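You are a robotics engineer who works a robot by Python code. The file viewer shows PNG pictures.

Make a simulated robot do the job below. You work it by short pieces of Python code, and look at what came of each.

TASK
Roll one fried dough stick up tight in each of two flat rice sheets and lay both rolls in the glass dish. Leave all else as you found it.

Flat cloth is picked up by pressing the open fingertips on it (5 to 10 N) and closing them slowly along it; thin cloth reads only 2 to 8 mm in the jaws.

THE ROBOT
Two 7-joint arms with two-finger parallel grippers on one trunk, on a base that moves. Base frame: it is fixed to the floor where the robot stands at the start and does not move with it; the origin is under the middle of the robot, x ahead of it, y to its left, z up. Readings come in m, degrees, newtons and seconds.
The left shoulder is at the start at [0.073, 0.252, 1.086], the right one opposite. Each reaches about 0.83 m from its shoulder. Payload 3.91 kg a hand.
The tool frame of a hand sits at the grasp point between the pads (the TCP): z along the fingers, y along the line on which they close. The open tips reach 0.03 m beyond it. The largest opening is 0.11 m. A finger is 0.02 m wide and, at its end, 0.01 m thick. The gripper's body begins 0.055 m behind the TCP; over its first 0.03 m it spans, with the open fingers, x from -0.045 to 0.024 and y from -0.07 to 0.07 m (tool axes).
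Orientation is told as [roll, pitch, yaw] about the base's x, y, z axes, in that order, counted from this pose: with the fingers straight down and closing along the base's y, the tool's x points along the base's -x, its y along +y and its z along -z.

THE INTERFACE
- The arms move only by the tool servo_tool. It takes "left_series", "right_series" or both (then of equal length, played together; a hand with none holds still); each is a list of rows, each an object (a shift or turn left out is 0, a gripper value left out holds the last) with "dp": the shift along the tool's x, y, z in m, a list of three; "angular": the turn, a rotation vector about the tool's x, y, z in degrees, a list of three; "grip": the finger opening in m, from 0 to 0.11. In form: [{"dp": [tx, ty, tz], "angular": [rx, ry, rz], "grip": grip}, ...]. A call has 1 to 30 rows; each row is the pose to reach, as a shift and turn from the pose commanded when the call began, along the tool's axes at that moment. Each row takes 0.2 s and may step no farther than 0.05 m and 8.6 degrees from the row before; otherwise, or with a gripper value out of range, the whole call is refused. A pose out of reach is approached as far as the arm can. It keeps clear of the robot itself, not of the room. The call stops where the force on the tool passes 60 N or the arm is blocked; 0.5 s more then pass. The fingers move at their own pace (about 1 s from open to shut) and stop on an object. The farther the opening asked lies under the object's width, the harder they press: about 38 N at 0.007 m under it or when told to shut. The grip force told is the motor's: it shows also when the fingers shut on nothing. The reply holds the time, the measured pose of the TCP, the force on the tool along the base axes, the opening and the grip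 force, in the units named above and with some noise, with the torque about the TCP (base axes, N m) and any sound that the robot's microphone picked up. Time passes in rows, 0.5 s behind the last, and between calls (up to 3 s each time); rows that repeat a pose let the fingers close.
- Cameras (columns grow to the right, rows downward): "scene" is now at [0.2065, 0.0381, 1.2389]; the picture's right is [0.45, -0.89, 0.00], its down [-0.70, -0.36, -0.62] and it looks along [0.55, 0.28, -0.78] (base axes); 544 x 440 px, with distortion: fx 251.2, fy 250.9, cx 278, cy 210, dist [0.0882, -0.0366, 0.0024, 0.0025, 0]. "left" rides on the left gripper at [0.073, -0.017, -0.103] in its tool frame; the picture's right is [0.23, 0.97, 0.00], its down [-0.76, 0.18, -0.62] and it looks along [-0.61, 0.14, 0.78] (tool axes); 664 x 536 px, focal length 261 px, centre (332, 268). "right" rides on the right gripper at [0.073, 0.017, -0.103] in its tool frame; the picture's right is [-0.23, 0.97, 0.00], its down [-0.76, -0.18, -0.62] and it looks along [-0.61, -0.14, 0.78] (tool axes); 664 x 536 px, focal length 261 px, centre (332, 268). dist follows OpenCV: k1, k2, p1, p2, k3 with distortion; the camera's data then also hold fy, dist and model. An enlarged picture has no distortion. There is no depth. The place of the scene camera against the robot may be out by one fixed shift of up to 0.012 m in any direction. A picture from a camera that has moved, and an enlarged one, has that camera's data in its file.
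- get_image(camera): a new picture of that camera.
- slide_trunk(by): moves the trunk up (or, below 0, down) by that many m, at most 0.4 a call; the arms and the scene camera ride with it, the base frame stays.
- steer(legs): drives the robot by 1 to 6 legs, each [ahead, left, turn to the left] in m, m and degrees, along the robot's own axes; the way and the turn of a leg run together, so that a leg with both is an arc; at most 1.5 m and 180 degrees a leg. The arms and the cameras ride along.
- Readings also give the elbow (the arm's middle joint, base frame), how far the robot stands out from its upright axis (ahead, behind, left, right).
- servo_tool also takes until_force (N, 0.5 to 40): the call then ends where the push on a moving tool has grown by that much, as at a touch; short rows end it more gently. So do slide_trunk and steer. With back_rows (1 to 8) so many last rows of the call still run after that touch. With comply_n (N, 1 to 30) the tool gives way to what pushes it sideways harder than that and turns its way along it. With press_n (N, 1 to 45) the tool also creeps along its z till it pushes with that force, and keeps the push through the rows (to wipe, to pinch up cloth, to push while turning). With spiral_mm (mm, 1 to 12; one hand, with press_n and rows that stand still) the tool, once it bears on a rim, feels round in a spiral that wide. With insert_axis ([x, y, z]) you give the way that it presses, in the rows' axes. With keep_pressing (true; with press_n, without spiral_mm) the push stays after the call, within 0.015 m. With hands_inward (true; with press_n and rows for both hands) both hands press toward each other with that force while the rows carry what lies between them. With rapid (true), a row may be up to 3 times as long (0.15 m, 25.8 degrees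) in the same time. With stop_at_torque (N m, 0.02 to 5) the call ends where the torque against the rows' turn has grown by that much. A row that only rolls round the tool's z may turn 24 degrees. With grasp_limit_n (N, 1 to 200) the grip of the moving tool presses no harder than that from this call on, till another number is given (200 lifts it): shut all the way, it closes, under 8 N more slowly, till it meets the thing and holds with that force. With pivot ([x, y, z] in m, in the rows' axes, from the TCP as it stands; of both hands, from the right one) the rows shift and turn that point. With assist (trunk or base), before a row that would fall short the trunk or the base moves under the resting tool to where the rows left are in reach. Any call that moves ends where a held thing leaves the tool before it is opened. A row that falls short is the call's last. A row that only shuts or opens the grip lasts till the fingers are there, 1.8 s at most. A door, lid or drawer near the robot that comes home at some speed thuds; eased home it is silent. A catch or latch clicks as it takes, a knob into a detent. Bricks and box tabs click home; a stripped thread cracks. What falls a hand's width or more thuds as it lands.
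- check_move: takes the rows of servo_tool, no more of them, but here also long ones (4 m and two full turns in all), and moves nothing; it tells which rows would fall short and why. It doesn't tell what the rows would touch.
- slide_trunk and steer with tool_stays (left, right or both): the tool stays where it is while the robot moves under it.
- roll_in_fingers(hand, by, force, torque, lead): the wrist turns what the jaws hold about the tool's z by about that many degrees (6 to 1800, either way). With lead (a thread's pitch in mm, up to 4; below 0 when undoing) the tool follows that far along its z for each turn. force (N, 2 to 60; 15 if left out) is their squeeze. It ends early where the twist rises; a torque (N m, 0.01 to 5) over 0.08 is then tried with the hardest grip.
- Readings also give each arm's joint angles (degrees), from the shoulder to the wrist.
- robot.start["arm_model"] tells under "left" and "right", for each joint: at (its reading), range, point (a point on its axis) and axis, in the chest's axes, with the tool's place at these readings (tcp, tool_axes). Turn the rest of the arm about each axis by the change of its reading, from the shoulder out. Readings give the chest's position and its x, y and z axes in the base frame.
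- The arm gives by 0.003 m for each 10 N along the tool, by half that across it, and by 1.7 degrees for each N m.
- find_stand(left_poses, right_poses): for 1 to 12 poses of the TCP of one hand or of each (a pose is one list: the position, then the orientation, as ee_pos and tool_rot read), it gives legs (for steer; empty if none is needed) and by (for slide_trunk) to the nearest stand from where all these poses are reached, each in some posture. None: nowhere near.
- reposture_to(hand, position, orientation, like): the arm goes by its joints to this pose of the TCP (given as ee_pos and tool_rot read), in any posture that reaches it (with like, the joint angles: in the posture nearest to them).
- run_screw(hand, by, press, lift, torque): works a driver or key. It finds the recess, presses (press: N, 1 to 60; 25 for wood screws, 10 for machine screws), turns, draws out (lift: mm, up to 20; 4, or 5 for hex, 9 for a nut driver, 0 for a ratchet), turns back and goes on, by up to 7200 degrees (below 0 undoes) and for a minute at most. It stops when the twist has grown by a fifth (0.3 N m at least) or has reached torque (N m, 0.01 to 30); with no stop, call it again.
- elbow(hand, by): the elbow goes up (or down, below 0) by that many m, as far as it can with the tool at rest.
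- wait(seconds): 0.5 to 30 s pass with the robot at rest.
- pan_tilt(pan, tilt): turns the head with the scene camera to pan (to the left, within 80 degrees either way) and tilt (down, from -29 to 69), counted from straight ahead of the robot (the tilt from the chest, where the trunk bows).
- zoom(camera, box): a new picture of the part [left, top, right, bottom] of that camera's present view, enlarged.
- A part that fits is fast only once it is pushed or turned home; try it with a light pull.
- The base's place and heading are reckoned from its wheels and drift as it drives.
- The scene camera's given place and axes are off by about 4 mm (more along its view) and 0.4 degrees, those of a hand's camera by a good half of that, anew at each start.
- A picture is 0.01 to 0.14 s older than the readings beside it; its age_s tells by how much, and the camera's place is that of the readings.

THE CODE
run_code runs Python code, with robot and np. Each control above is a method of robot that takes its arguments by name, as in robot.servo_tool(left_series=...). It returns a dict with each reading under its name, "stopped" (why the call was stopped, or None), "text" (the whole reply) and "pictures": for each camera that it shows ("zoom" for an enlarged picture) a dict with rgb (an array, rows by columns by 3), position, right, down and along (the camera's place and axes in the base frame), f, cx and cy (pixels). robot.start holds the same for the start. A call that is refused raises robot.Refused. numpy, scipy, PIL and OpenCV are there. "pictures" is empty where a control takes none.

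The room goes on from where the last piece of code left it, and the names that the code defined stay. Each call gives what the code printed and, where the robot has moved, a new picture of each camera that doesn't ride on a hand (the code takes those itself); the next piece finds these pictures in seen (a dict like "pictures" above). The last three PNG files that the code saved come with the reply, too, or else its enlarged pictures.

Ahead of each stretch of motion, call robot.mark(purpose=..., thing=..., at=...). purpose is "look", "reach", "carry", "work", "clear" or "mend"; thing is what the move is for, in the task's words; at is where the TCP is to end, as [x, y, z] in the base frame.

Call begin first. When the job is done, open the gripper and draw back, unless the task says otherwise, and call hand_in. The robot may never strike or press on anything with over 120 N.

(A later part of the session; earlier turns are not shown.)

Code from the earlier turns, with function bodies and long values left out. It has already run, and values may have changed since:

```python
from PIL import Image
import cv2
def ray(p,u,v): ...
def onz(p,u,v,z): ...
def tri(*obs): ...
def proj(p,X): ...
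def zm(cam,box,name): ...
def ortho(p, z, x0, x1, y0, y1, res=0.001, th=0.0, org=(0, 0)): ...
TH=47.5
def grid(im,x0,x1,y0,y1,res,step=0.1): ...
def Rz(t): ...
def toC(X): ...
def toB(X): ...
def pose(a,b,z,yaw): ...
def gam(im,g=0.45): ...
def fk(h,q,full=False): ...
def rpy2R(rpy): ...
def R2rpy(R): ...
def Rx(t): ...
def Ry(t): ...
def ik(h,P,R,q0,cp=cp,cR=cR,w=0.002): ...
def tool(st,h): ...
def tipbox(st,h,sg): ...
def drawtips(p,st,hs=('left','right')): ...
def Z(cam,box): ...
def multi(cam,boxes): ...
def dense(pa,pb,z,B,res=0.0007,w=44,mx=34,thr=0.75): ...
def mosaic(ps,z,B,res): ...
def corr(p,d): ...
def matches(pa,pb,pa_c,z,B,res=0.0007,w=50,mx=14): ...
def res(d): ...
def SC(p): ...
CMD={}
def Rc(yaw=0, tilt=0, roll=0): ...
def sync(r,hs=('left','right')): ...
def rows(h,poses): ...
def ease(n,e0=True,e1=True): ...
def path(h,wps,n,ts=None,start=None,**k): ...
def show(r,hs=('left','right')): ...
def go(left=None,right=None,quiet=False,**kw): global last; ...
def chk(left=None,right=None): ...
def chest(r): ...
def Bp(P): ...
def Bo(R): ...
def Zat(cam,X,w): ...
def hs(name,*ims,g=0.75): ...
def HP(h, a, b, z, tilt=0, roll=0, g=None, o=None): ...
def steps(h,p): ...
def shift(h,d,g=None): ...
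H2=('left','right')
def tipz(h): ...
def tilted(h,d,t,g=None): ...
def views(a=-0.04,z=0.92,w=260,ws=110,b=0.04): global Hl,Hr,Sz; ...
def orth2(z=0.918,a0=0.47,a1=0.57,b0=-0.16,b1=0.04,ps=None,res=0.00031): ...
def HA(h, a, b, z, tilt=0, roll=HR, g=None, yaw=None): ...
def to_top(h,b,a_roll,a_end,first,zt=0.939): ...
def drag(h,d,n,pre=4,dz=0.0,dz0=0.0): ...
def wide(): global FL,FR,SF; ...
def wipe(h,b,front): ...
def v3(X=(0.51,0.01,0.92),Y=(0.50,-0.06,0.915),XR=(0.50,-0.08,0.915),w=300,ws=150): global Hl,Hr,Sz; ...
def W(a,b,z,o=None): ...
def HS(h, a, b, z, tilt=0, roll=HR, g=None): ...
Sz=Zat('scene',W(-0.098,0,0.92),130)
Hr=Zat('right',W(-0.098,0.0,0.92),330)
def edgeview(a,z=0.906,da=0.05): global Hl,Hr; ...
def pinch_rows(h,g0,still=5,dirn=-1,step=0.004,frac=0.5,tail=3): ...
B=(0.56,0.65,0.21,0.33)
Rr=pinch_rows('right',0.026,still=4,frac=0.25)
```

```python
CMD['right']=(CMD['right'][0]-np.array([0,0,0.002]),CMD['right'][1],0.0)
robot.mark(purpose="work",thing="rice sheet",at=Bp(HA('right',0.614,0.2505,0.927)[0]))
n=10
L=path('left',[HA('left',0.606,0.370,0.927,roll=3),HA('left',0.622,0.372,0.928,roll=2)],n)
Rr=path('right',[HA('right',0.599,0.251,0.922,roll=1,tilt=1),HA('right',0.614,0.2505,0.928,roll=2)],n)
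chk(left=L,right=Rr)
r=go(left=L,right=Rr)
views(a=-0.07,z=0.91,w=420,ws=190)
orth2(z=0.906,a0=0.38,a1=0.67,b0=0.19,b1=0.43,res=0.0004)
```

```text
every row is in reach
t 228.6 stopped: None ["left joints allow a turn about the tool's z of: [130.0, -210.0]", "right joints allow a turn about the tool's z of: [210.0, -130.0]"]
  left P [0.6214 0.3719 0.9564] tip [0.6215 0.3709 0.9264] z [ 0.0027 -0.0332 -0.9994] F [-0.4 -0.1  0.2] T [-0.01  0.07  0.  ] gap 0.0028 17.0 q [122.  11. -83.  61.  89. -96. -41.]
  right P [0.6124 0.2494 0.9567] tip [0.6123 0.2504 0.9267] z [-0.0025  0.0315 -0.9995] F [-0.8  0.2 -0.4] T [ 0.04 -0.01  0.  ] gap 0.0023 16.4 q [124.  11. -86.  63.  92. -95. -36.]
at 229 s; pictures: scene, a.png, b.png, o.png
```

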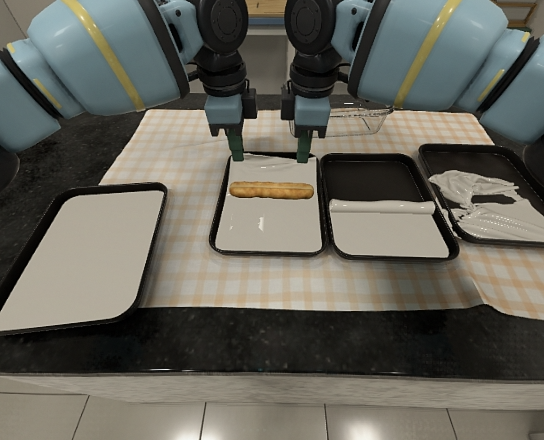

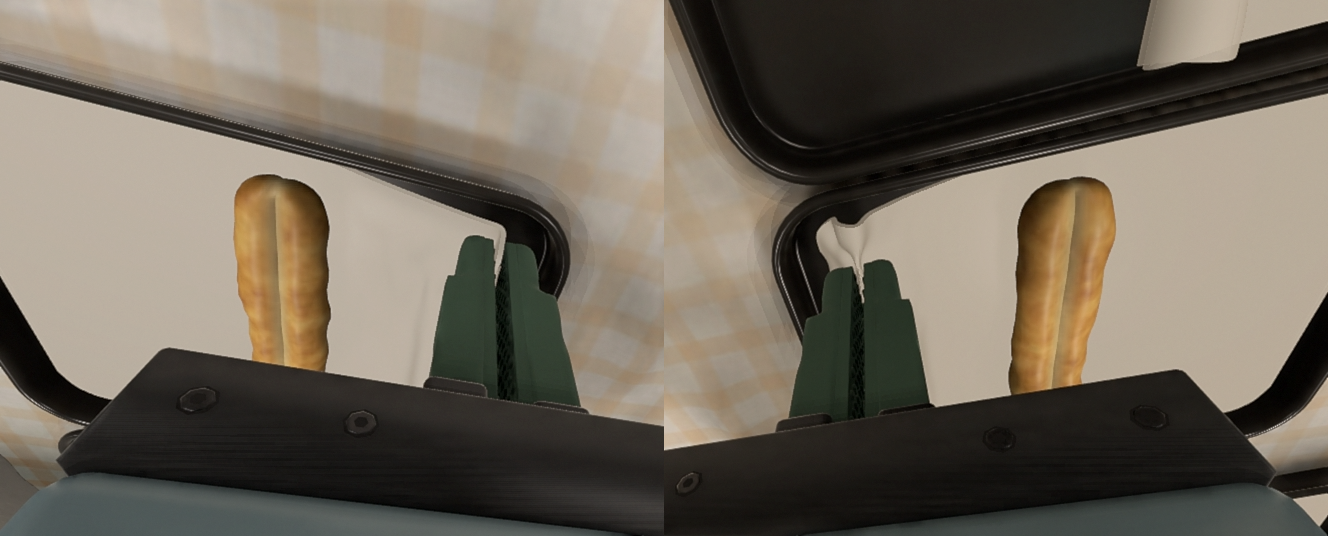

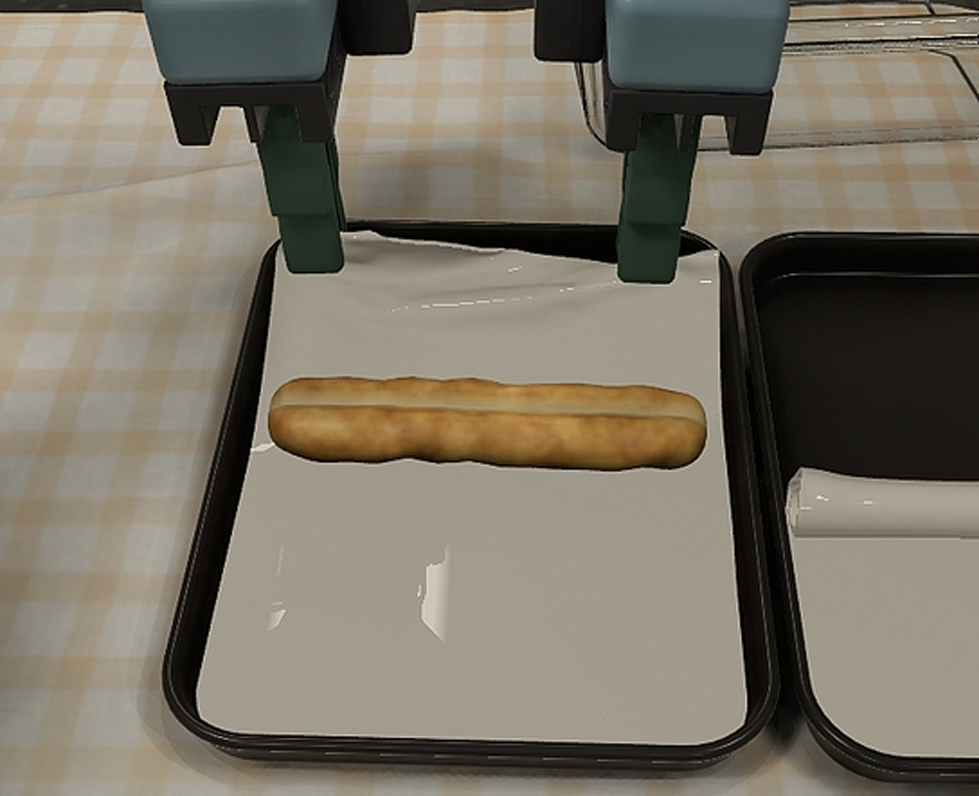

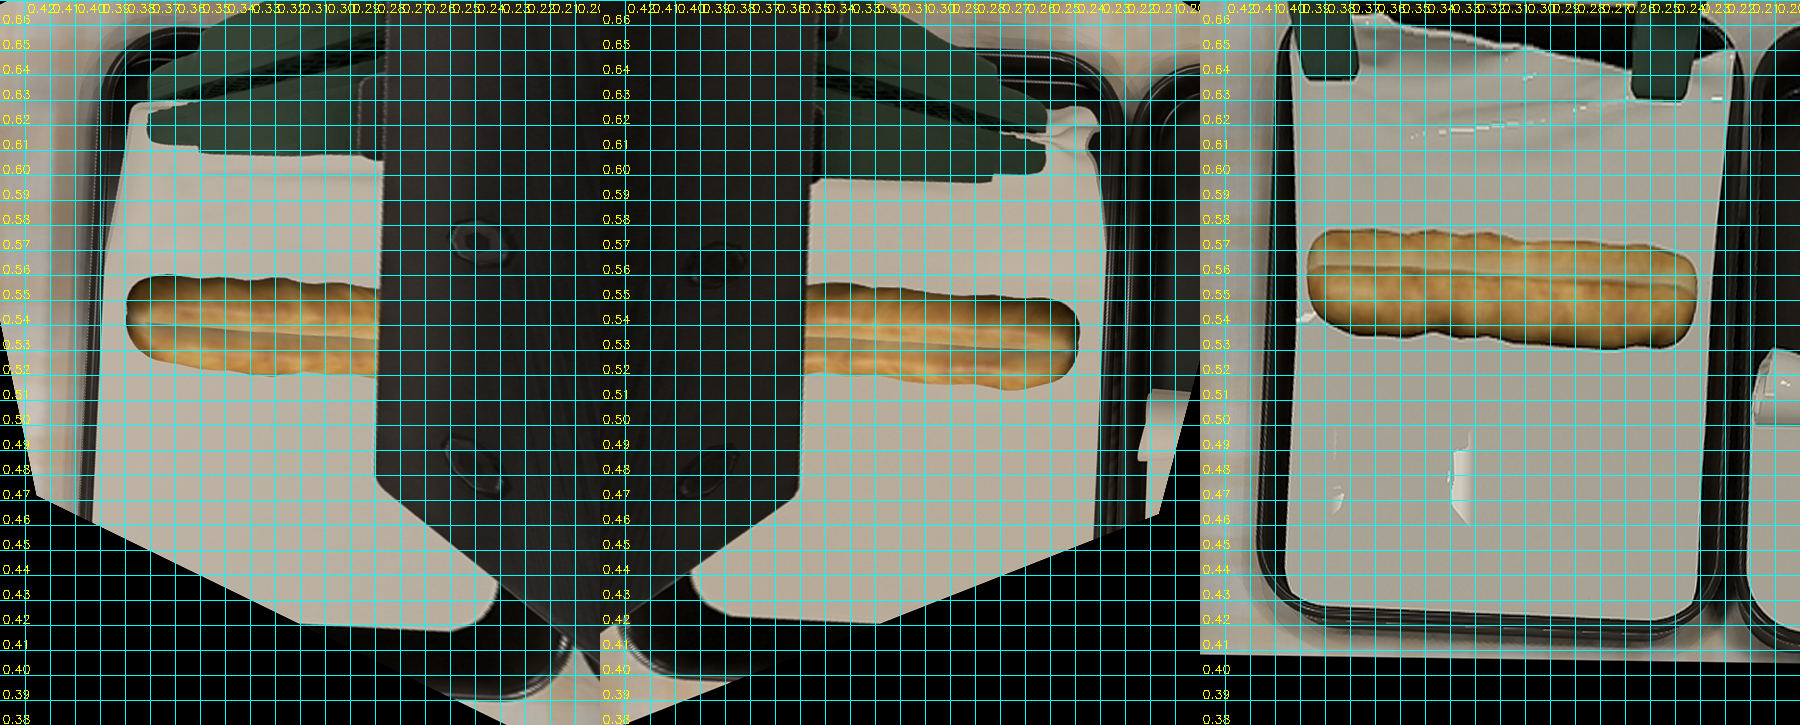

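```python
Hl=Zat('left',(0.54,0.34,0.918),260);Hr=Zat('right',(0.54,0.28,0.918),260);Sz=Zat('scene',(0.55,0.31,0.918),120)
orth2(z=0.917,a0=0.49,a1=0.60,b0=0.215,b1=0.405,res=0.0003)
```

```text
at 229 s; pictures: o.png
```

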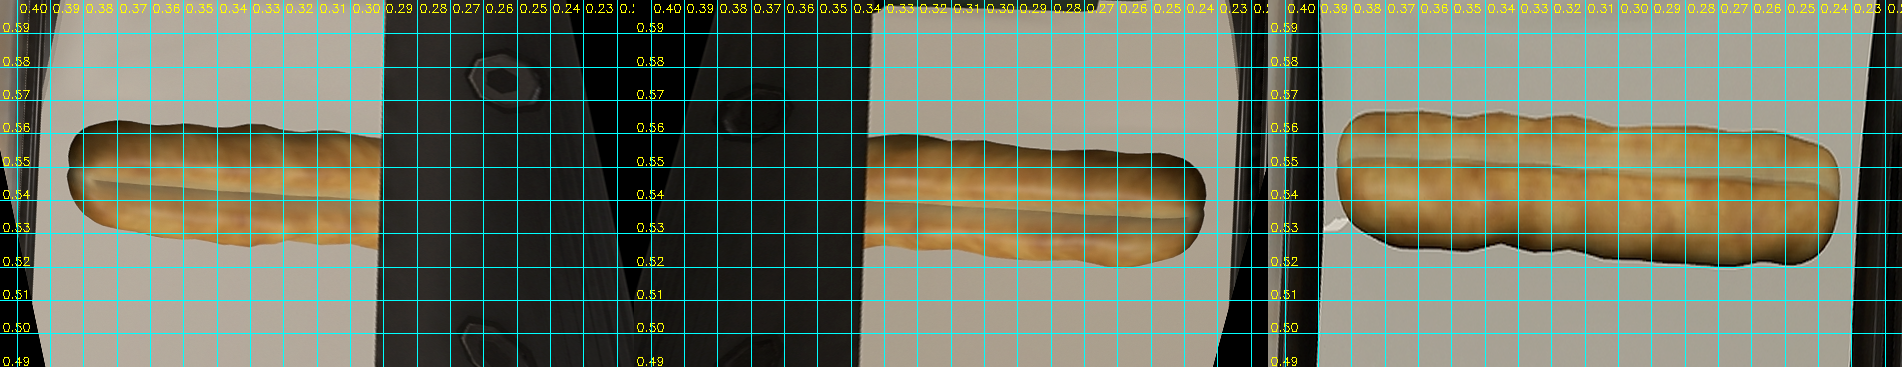

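```python
YAW=-3.3
def invol(L,th,hw=0.0165,hh=0.011,rc=0.008,off=0.001,zc=0.9172):
    # pinch point (forward offset u toward the side the flap starts on, z) for a string of length L that starts at the bottom flat's end, direction th (deg; 0 = flat on the floor)
    r=rc+off;fx=hw-rc;fz=hh-rc;t=np.radians(th)
    cs=[(fx,-fz),(fx,fz),(-fx,fz),(-fx,-fz)];fl=[0,2*fz,2*fx,2*fz]
    k=min(int(th//90),3);used=r*t+sum(fl[:k+1])
    c=np.array(cs[k]);T=c+r*np.array([np.sin(t),-np.cos(t)])
    p=T+max(L-used,0)*np.array([np.cos(t),np.sin(t)])
    return p[0],p[1]+zc
C={'left':(0.545,0.372),'right':(0.5375,0.2505)};LL={'left':0.068,'right':0.067}
ths=[35,60,90,120,150,175,200];tl=[0,-3,-8,-15,-22,-29,-34]
S={}
for h in H2:
    wp=[]
    for th,t in zip(ths,tl):
        u,z=invol(LL[h],th);X=np.array([C[h][0],C[h][1],z])+Rz(YAW)@np.array([u,0,0])
        wp.append(HA(h,X[0],X[1],X[2],tilt=t,roll=2));print(h,th,np.round(X,4))
    S[h]=path(h,wp,22)
print(steps('left',S['left']),steps('right',S['right']))
chk(left=S['left'],right=S['right'])
```

```text
left 35 [0.6098 0.3683 0.9427]
left 60 [0.5905 0.3694 0.9604]
left 90 [0.5625 0.371  0.9681]
left 120 [0.5397 0.3723 0.9621]
left 150 [0.5247 0.3732 0.9472]
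left 175 [0.5199 0.3734 0.9322]
left 200 [0.5207 0.3734 0.924 ]
right 35 [0.6014 0.2468 0.9421]
right 60 [0.5825 0.2479 0.9596]
right 90 [0.555  0.2495 0.9671]
right 120 [0.5327 0.2508 0.9612]
right 150 [0.5181 0.2516 0.9467]
right 175 [0.5134 0.2519 0.9321]
right 200 [0.5141 0.2518 0.9244]
(np.float64(0.012399344451178717), np.float64(2.8543579430432486)) (np.float64(0.012381610768070116), np.float64(2.842985602360736))
every row is in reach
at 229 s; pictures: scene
```

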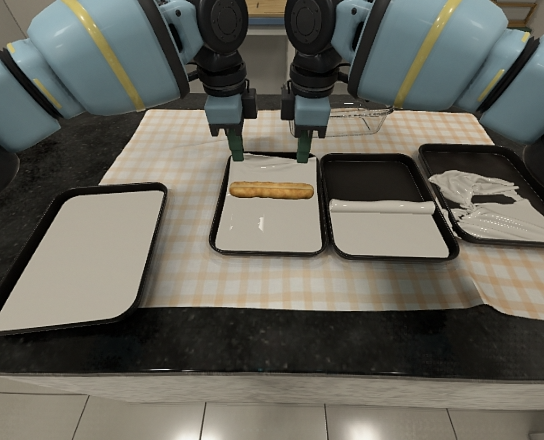

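```python
ths=[35,60,90,120,150,172,190];tl=[0,-3,-8,-15,-22,-29,-34]
for h in H2:
    wp=[]
    for th,t in zip(ths,tl):
        u,z=invol(LL[h],th);X=np.array([C[h][0],C[h][1],z])+Rz(YAW)@np.array([u,0,0])
        wp.append(HA(h,X[0],X[1],X[2],tilt=t,roll=2))
    S[h]=path(h,wp,22)
robot.mark(purpose="work",thing="rice sheet over the dough stick",at=Bp(S['right'][-1][0]))
r=go(left=S['left'],right=S['right'])
views(a=-0.10,z=0.92,w=300,ws=140)
```

```text
t 233.4 stopped: None ["left joints allow a turn about the tool's z of: [190.0, -190.0]", "right joints allow a turn about the tool's z of: [180.0, -190.0]"]
  left P [0.5026 0.375  0.9509] tip [0.5193 0.3731 0.926 ] z [ 0.5549 -0.0611 -0.8297] F [-0.6  0.2  2.8] T [-0.01 -0.02 -0.02] gap 0.0028 16.4 q [122.  29. -89. 120.  59. -88.  -1.]
  right P [0.4949 0.2512 0.951 ] tip [0.5117 0.2512 0.9261] z [ 0.5582  0.0008 -0.8297] F [-0.4  0.1  1.3] T [ 0.01 -0.02 -0.02] gap 0.0024 15.7 q [127.  25. -94. 120.  61. -89.   8.]
at 233 s; pictures: scene, a.png, b.png
```

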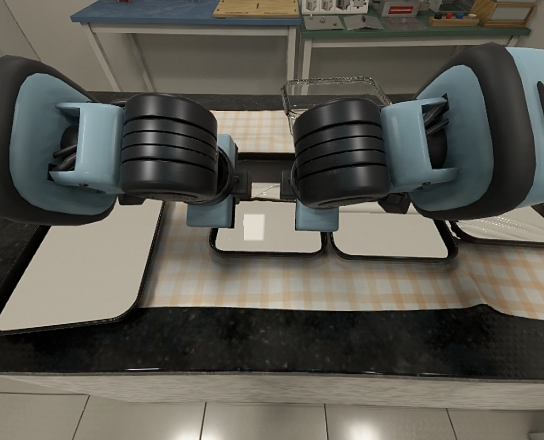

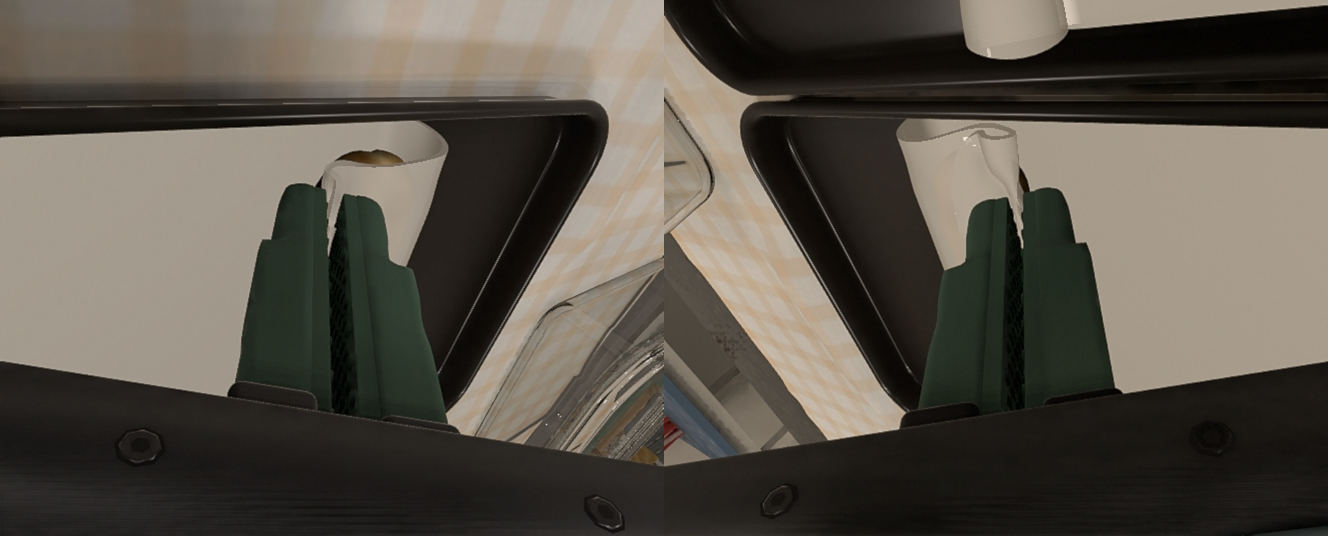

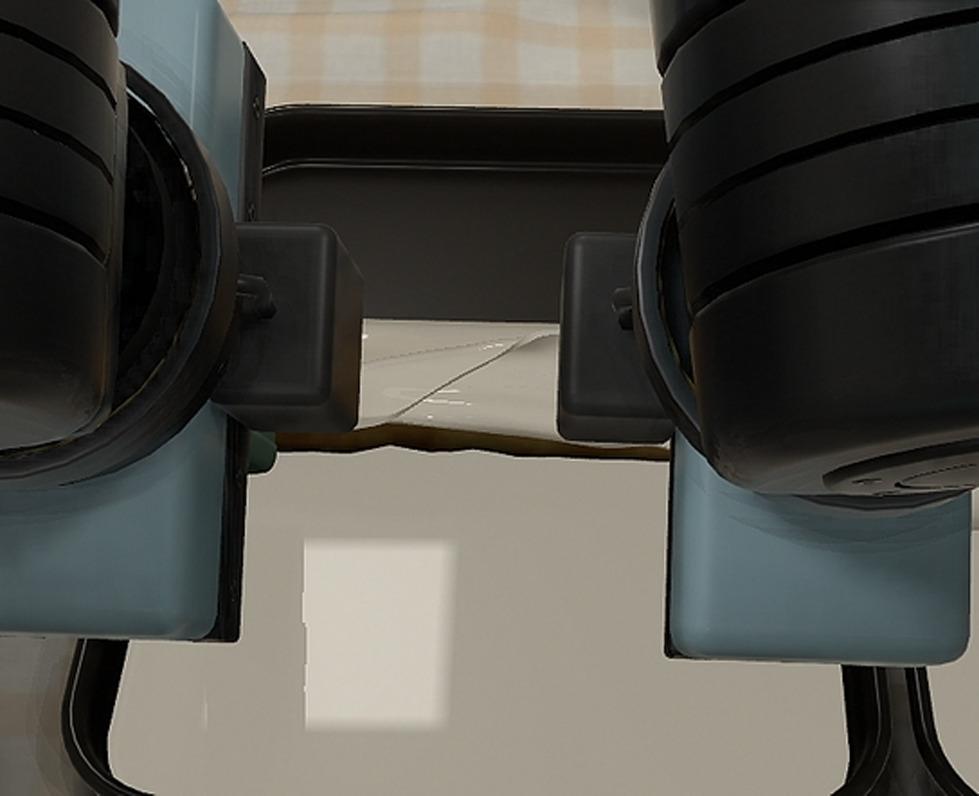

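```python
Hl=Zat('left',(0.55,0.385,0.92),110);Hr=Zat('right',(0.545,0.235,0.92),110)
hs('a.png',Hl,Hr,g=0.8)
def sect(p,b,a0=0.49,a1=0.59,z0=0.895,z1=0.955,res=0.00012,flip=False):
    A,Zz=np.meshgrid(np.arange(a0,a1,res),np.arange(z1,z0,-res))
    X=np.stack([A,np.full_like(A,b),Zz],-1).reshape(-1,3)@Rz(TH).T
    uv=proj(p,X).reshape(*A.shape,2).astype(np.float32)
    im=gam(cv2.remap(p['rgb'],uv[...,0],uv[...,1],cv2.INTER_LINEAR),0.8).copy()
    for a in np.arange(np.ceil(a0*100)/100,a1,0.01):
        x=int((a-a0)/res);cv2.line(im,(x,0),(x,im.shape[0]),(0,255,255),1);cv2.putText(im,'%.2f'%a,(x+2,12),0,0.4,(255,255,0),1)
    for z in np.arange(np.ceil(z0*100)/100,z1,0.01):
        y=int((z1-z)/res);cv2.line(im,(0,y),(im.shape[1],y),(0,255,255),1);cv2.putText(im,'%.2f'%z,(2,y-2),0,0.4,(255,255,0),1)
    return im
Hl2=Zat('left',(0.545,0.385,0.92),220);Hr2=Zat('right',(0.54,0.235,0.92),220)
Image.fromarray(np.hstack([sect(Hl2,0.389),sect(Hr2,0.226)])).save('o.png')
print(toC(Hl2['position']),toC(Hr2['position']))
```

```text
[0.4382 0.4535 1.0247] [0.42   0.1776 1.0232]
at 233 s; pictures: a.png, o.png
```

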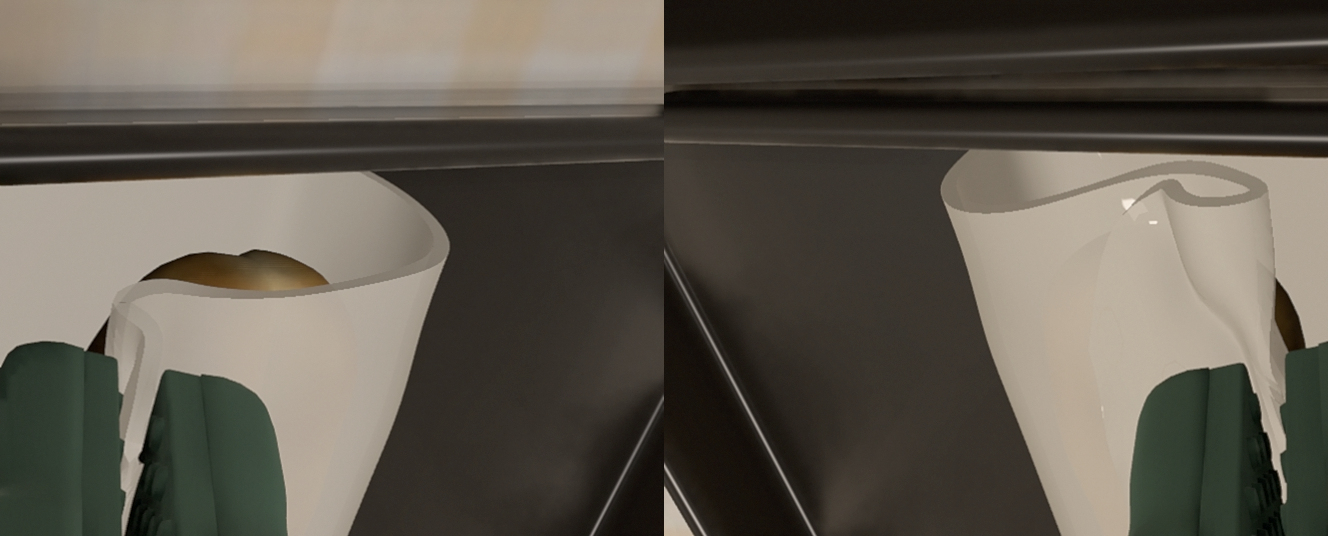

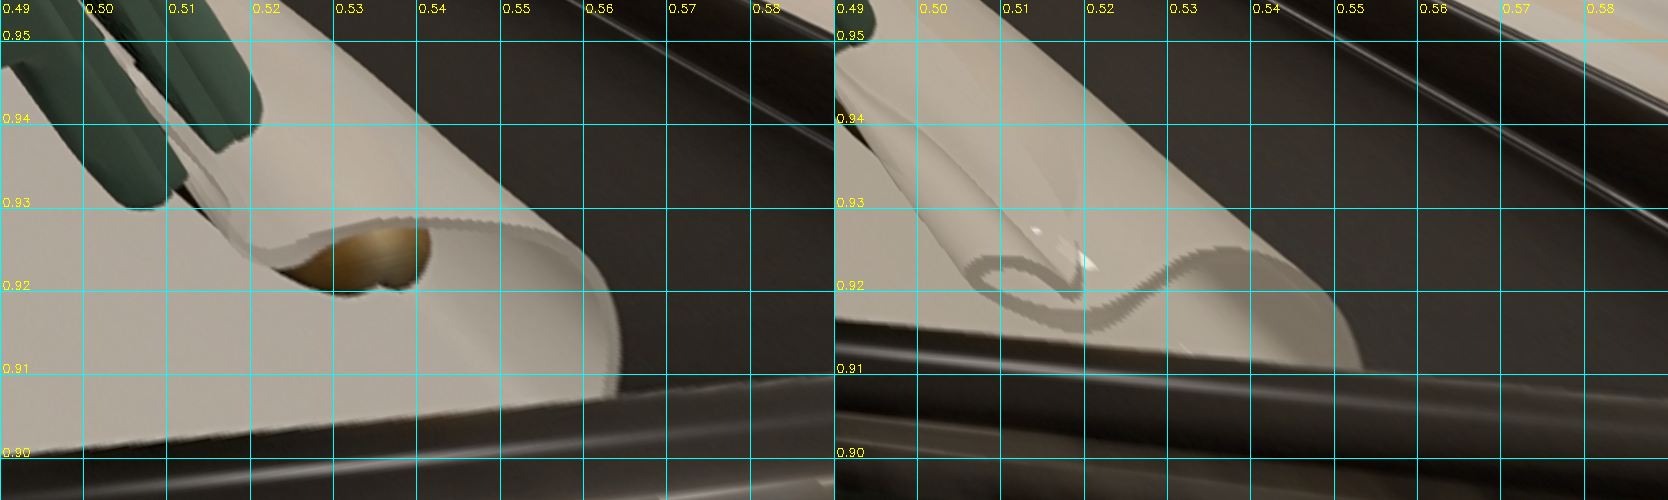

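```python
r=robot.wait(seconds=0.5);show(r)
Sz=Zat('scene',(0.54,0.31,0.918),70)
Hl=Zat('left',(0.53,0.35,0.918),240);Hr=Zat('right',(0.525,0.27,0.918),240)
orth2(z=0.917,a0=0.49,a1=0.60,b0=0.215,b1=0.405,res=0.0003)
hs('b.png',cv2.resize(Sz['rgb'],None,fx=1.8,fy=1.8,interpolation=cv2.INTER_CUBIC),g=0.8)
```

```text
t 233.9 stopped: None []
  left P [0.5026 0.375  0.951 ] tip [0.5193 0.3731 0.9261] z [ 0.5549 -0.0611 -0.8297] F [-0.5 -0.8  2.6] T [-0.01 -0.04 -0.03] gap 0.0028 16.9 q [122.  29. -89. 120.  59. -88.  -1.]
  right P [0.4949 0.2512 0.951 ] tip [0.5117 0.2512 0.9261] z [ 0.5582  0.0008 -0.8297] F [1.  0.5 2.7] T [ 0.03 -0.    0.01] gap 0.0024 15.8 q [127.  25. -94. 120.  61. -89.   8.]
at 234 s; pictures: scene, o.png, b.png
```

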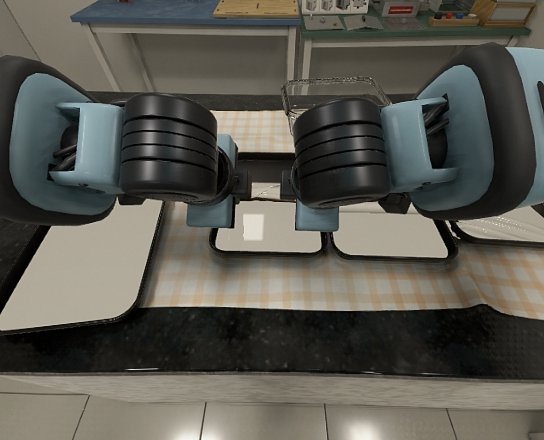

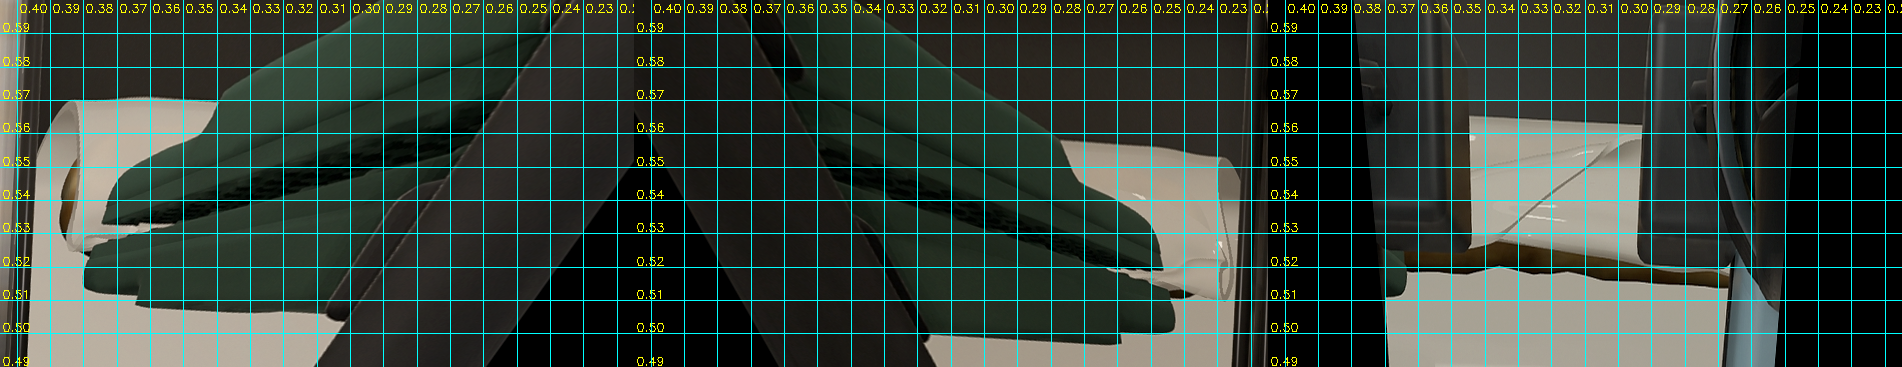

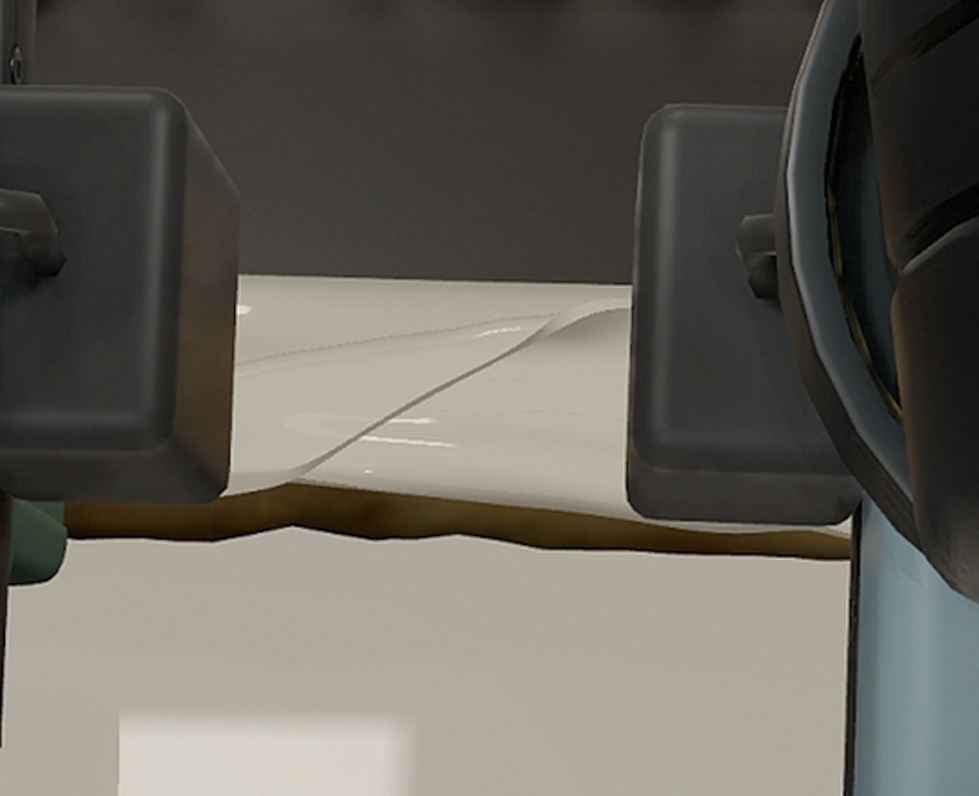

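```python
for h in H2:
    a0=C[h][0]-0.0255
    b=C[h][1]+0.0014
    S[h]=path(h,[HA(h,a0-0.002,b,0.9315,tilt=-34),HA(h,a0-0.011,b+0.0005,0.930,tilt=-34),HA(h,a0-0.015,b+0.0007,0.9245,tilt=-34)],8)
robot.mark(purpose="work",thing="rice sheet over the dough stick",at=Bp(S['right'][-1][0]))
r=go(left=[*S['left'],S['left'][-1],S['left'][-1]],right=[*S['right'],S['right'][-1],S['right'][-1]])
Sz=Zat('scene',(0.53,0.31,0.918),100)
Hl=Zat('left',(0.53,0.365,0.918),200);Hr=Zat('right',(0.525,0.255,0.918),200)
hs('a.png',Hl,Hr,g=0.8)
orth2(z=0.917,a0=0.48,a1=0.59,b0=0.215,b1=0.405,res=0.0003)
hs('b.png',cv2.resize(Sz['rgb'],None,fx=1.8,fy=1.8,interpolation=cv2.INTER_CUBIC),g=0.8)
```

```text
t 235.9 stopped: None ["left joints allow a turn about the tool's z of: [190.0, -190.0]", "right joints allow a turn about the tool's z of: [180.0, -200.0]"]
  left P [0.4877 0.3754 0.9478] tip [0.5043 0.3736 0.9229] z [ 0.5534 -0.061  -0.8307] F [0.4 0.4 0.3] T [ 0.01 -0.01  0.  ] gap 0.0027 16.7 q [122.  29. -89. 123.  59. -90.   1.]
  right P [0.4797 0.2523 0.9475] tip [0.4964 0.2524 0.9226] z [ 0.5569  0.0038 -0.8306] F [-0.   1.1  0.3] T [ 0.01 -0.01  0.03] gap 0.0024 16.1 q [127.  25. -94. 122.  61. -90.  11.]
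at 236 s; pictures: scene, a.png, o.png, b.png
```

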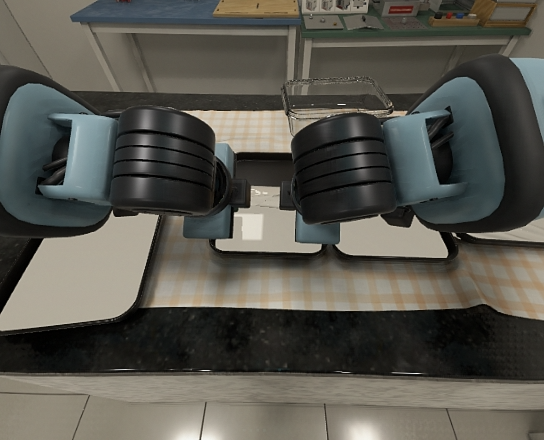

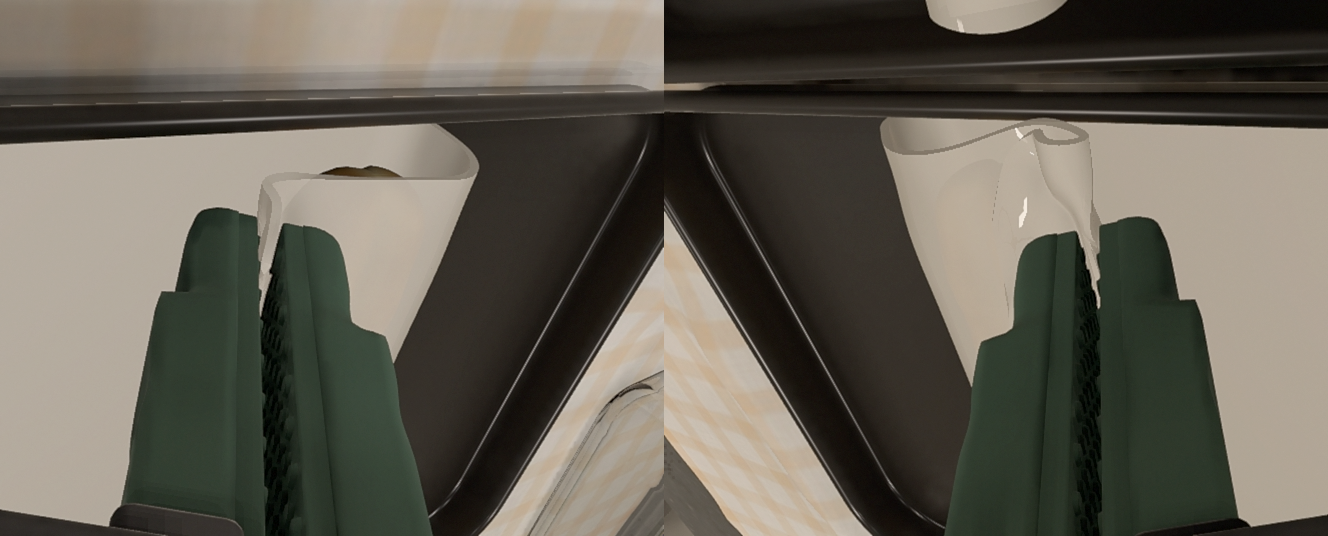

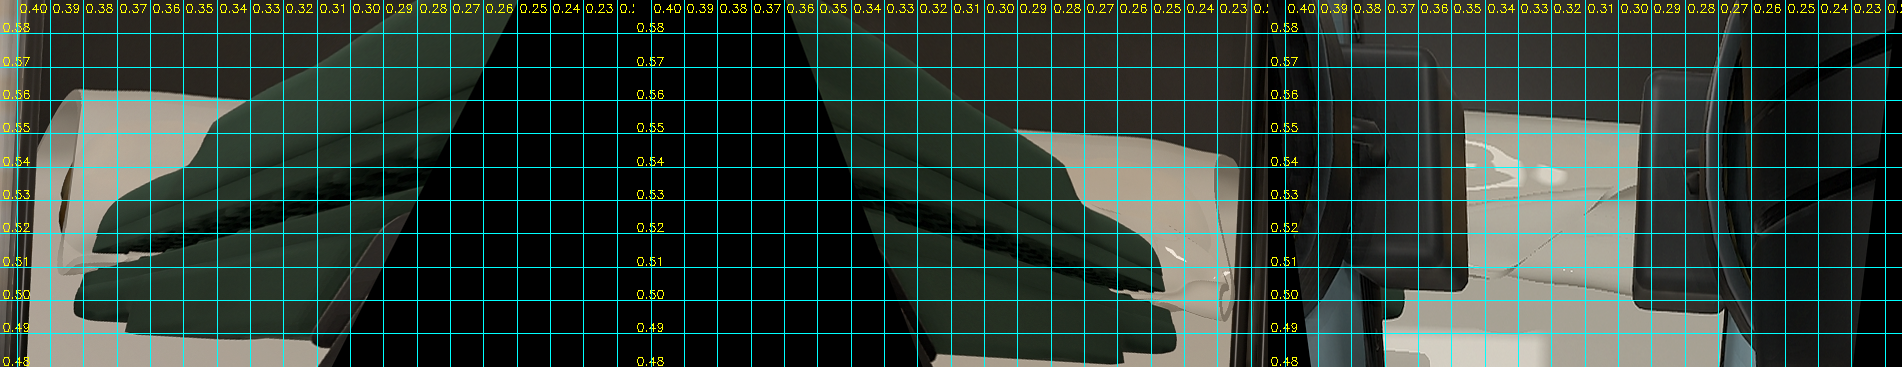

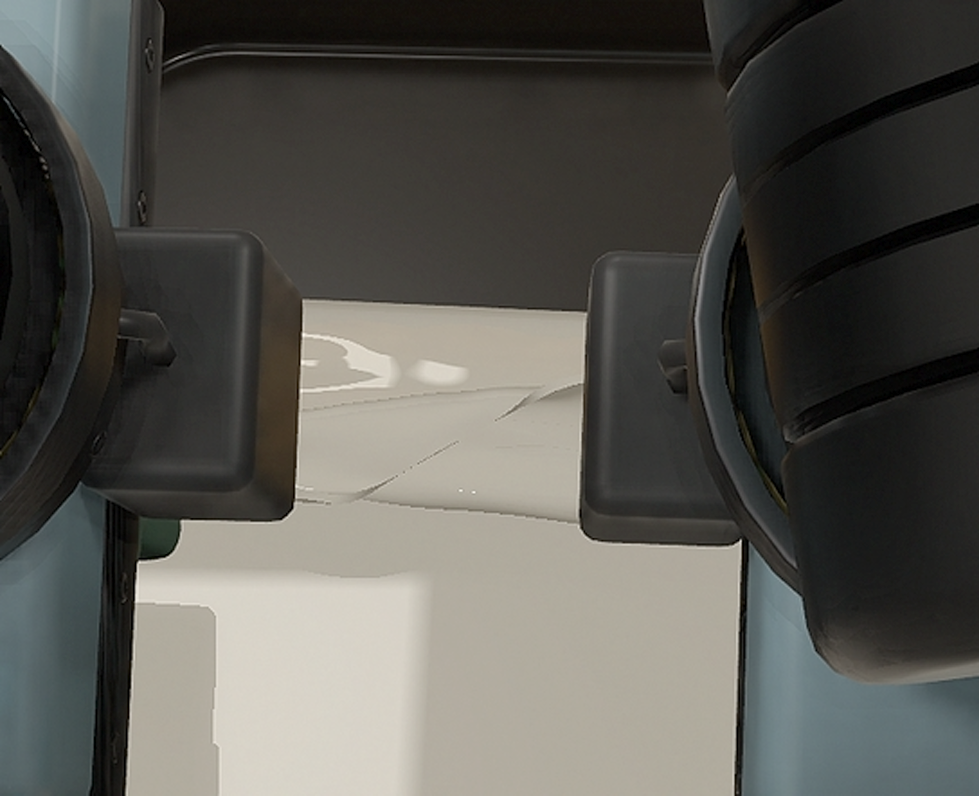

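```python
for h in H2:
    P,R,_=CMD[h];u=Rz(YAW)@np.array([-np.cos(np.radians(34)),0,-np.sin(np.radians(34))])
    s=[(P+0.002*u,R,0.007),(P+0.004*u,R,0.011)]
    b={'left':0.366,'right':0.258}[h]
    s+=path(h,[(P+0.004*u-0.016*R[:,2],R,0.011),HA(h,0.462,b,0.942,tilt=-15,g=0.011),HA(h,0.446 if h=='left' else 0.440,b,0.934,tilt=0,g=0.011)],13,start=s[-1])
    S[h]=[(P_,R_,g if i<2 else (None if i<8 else 0.029)) for i,(P_,R_,g) in enumerate(s)]
print(steps('left',S['left']));chk(left=S['left'],right=S['right'])
robot.mark(purpose="reach",thing="near edge of the rice sheet",at=Bp(S['right'][-1][0]))
r=go(left=S['left'],right=S['right'],grasp_limit_n=200)
views(a=-0.15,z=0.92,w=400,ws=170)
orth2(z=0.906,a0=0.38,a1=0.58,b0=0.205,b1=0.415,res=0.00034)
```

```text
(np.float64(0.009058727359294354), np.float64(5.261601096029495))
every row is in reach
t 239.3 stopped: None ["left joints allow a turn about the tool's z of: [160.0, -180.0]", "right joints allow a turn about the tool's z of: [170.0, -170.0]"]
  left P [0.4459 0.3654 0.9619] tip [0.4458 0.3644 0.9319] z [-0.0052 -0.0312 -0.9995] F [ 0.5  0.5 -0.7] T [ 0.    0.01 -0.01] gap 0.0285 0.0 q [120.  24. -80. 108.  94. -98.  -8.]
  right P [0.4385 0.2573 0.9626] tip [0.4384 0.2583 0.9326] z [-0.0016  0.0333 -0.9994] F [ 0.3  0.4 -0.7] T [ 0.05 -0.02  0.03] gap 0.0291 0.1 q [124.  24. -84. 109.  96. -94.  -2.]
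at 239 s; pictures: scene, a.png, b.png, o.png
```

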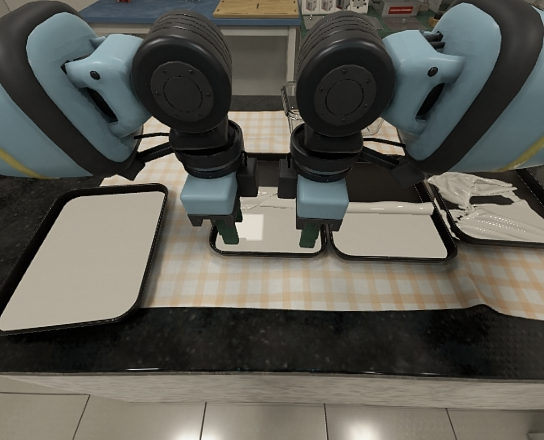

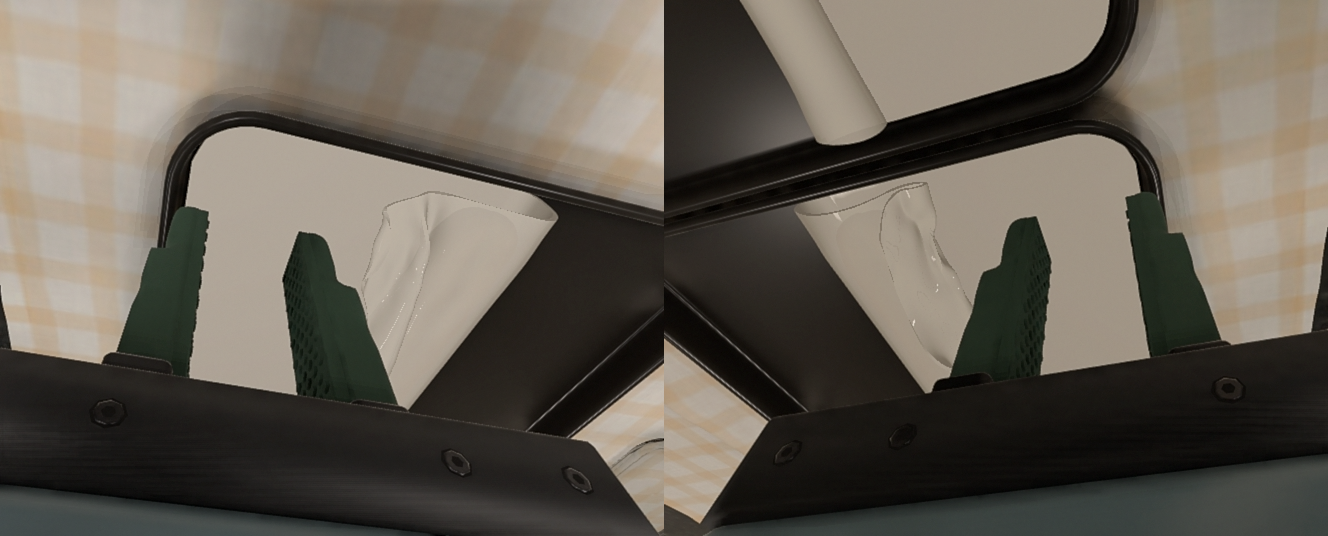

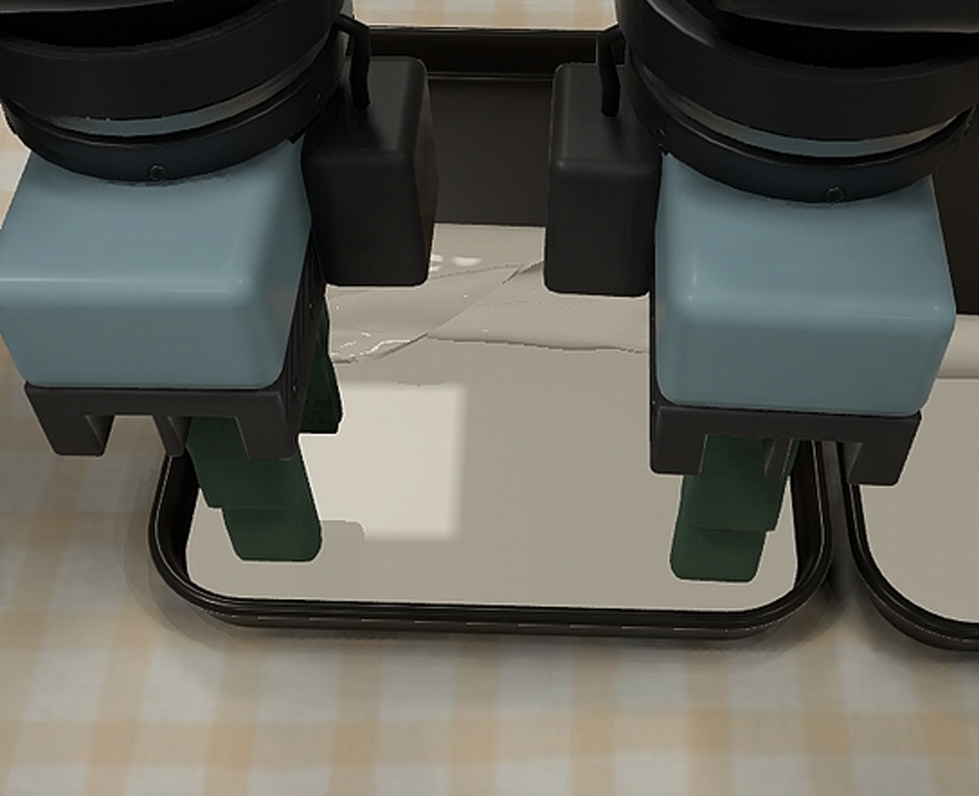

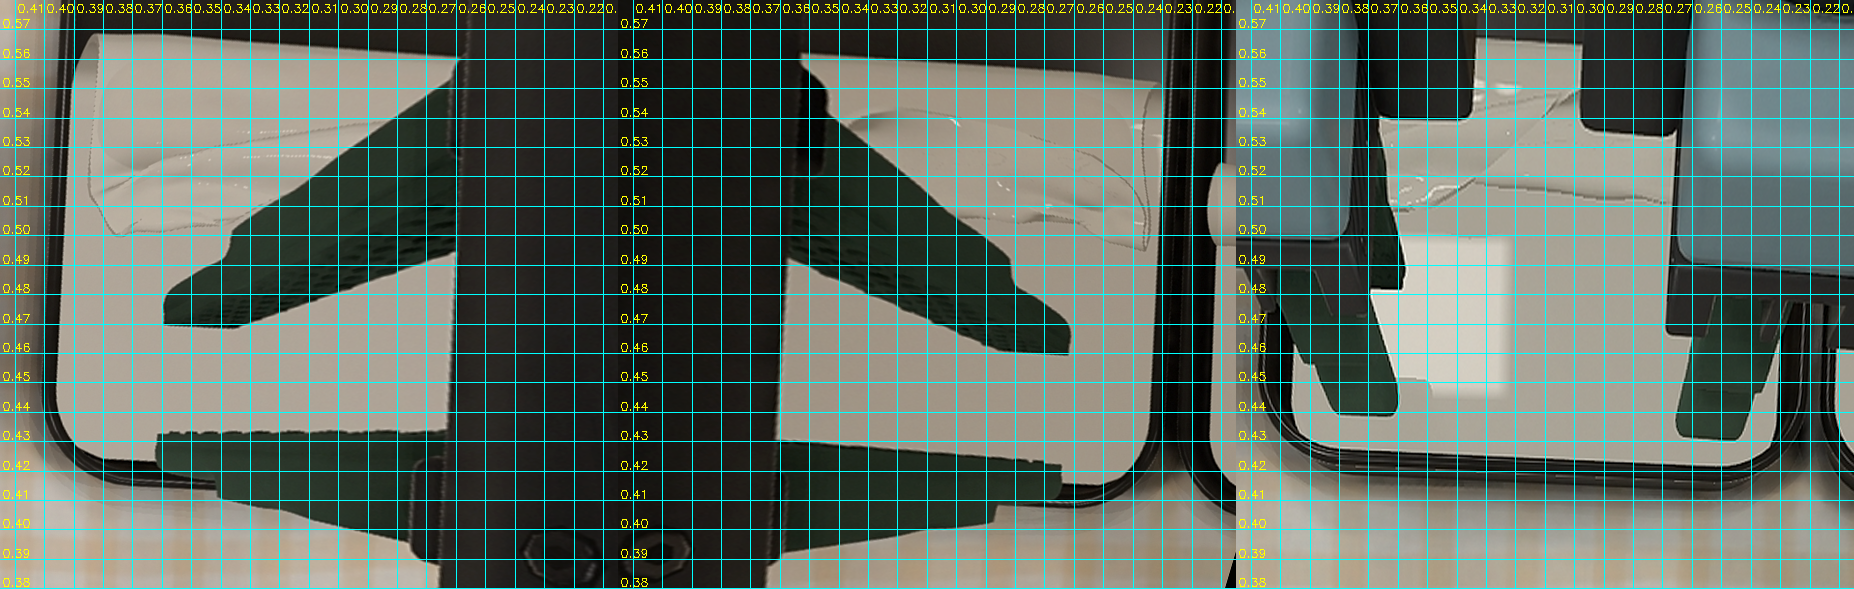

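```python
YAW=-2.7
E={'left':(0.4390,0.3785),'right':(0.4337,0.2585)}
for h in H2:
    s=path(h,[HA(h,E[h][0]+0.002,E[h][1],0.924,tilt=6,roll=0),HA(h,E[h][0],E[h][1],0.913,tilt=7,roll=0)],7)
    S[h]=[(P,R,0.014) for P,R,g in s]
chk(left=S['left'],right=S['right'])
robot.mark(purpose="reach",thing="near edge of the rice sheet",at=Bp(S['right'][-1][0]-np.array([0,0,0.006])))
r=go(left=S['left'],right=S['right'],quiet=True)
r=go(left=[shift('left',(0,0,-0.002*i)) for i in range(1,4)],right=[shift('right',(0,0,-0.002*i)) for i in range(1,4)],until_force=3)
def near(w=170):
    global Hl,Hr
    Hl=Zat('left',(0.437,0.378,0.908),w);Hr=Zat('right',(0.432,0.259,0.908),w);hs('a.png',Hl,Hr,g=0.7)
near()
```

```text
every row is in reach
t 242.4 stopped: stopped in row 3 (right hand): the force on the tool changed by as much as was asked; the commanded pose now lies on the row's line, as far along as the tool got ["left joints allow a turn about the tool's z of: [160.0, -180.0]", "right joints allow a turn about the tool's z of: [180.0, -160.0]", "stopped in row 3 (right hand): the force on the tool changed by as much as was asked; the commanded pose now lies on the row's line, as far along as the tool got"]
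  left P [0.4427 0.3748 0.937 ] tip [0.4391 0.3752 0.9072] z [-0.118   0.0119 -0.9929] F [ 0.1 -0.1  0.9] T [ 0.01 -0.02  0.05] gap 0.0138 0.0 q [119.  24. -82. 105.  97. -99. -10.]
  right P [0.436  0.2582 0.9376] tip [0.4325 0.2583 0.9078] z [-0.1184  0.0023 -0.993 ] F [ 0.3 -0.6  1. ] T [ 0.01  0.01 -0.03] gap 0.0145 0.1 q [121.  22. -85. 105.  99. -96.  -4.]
at 242 s; pictures: scene, a.png
```

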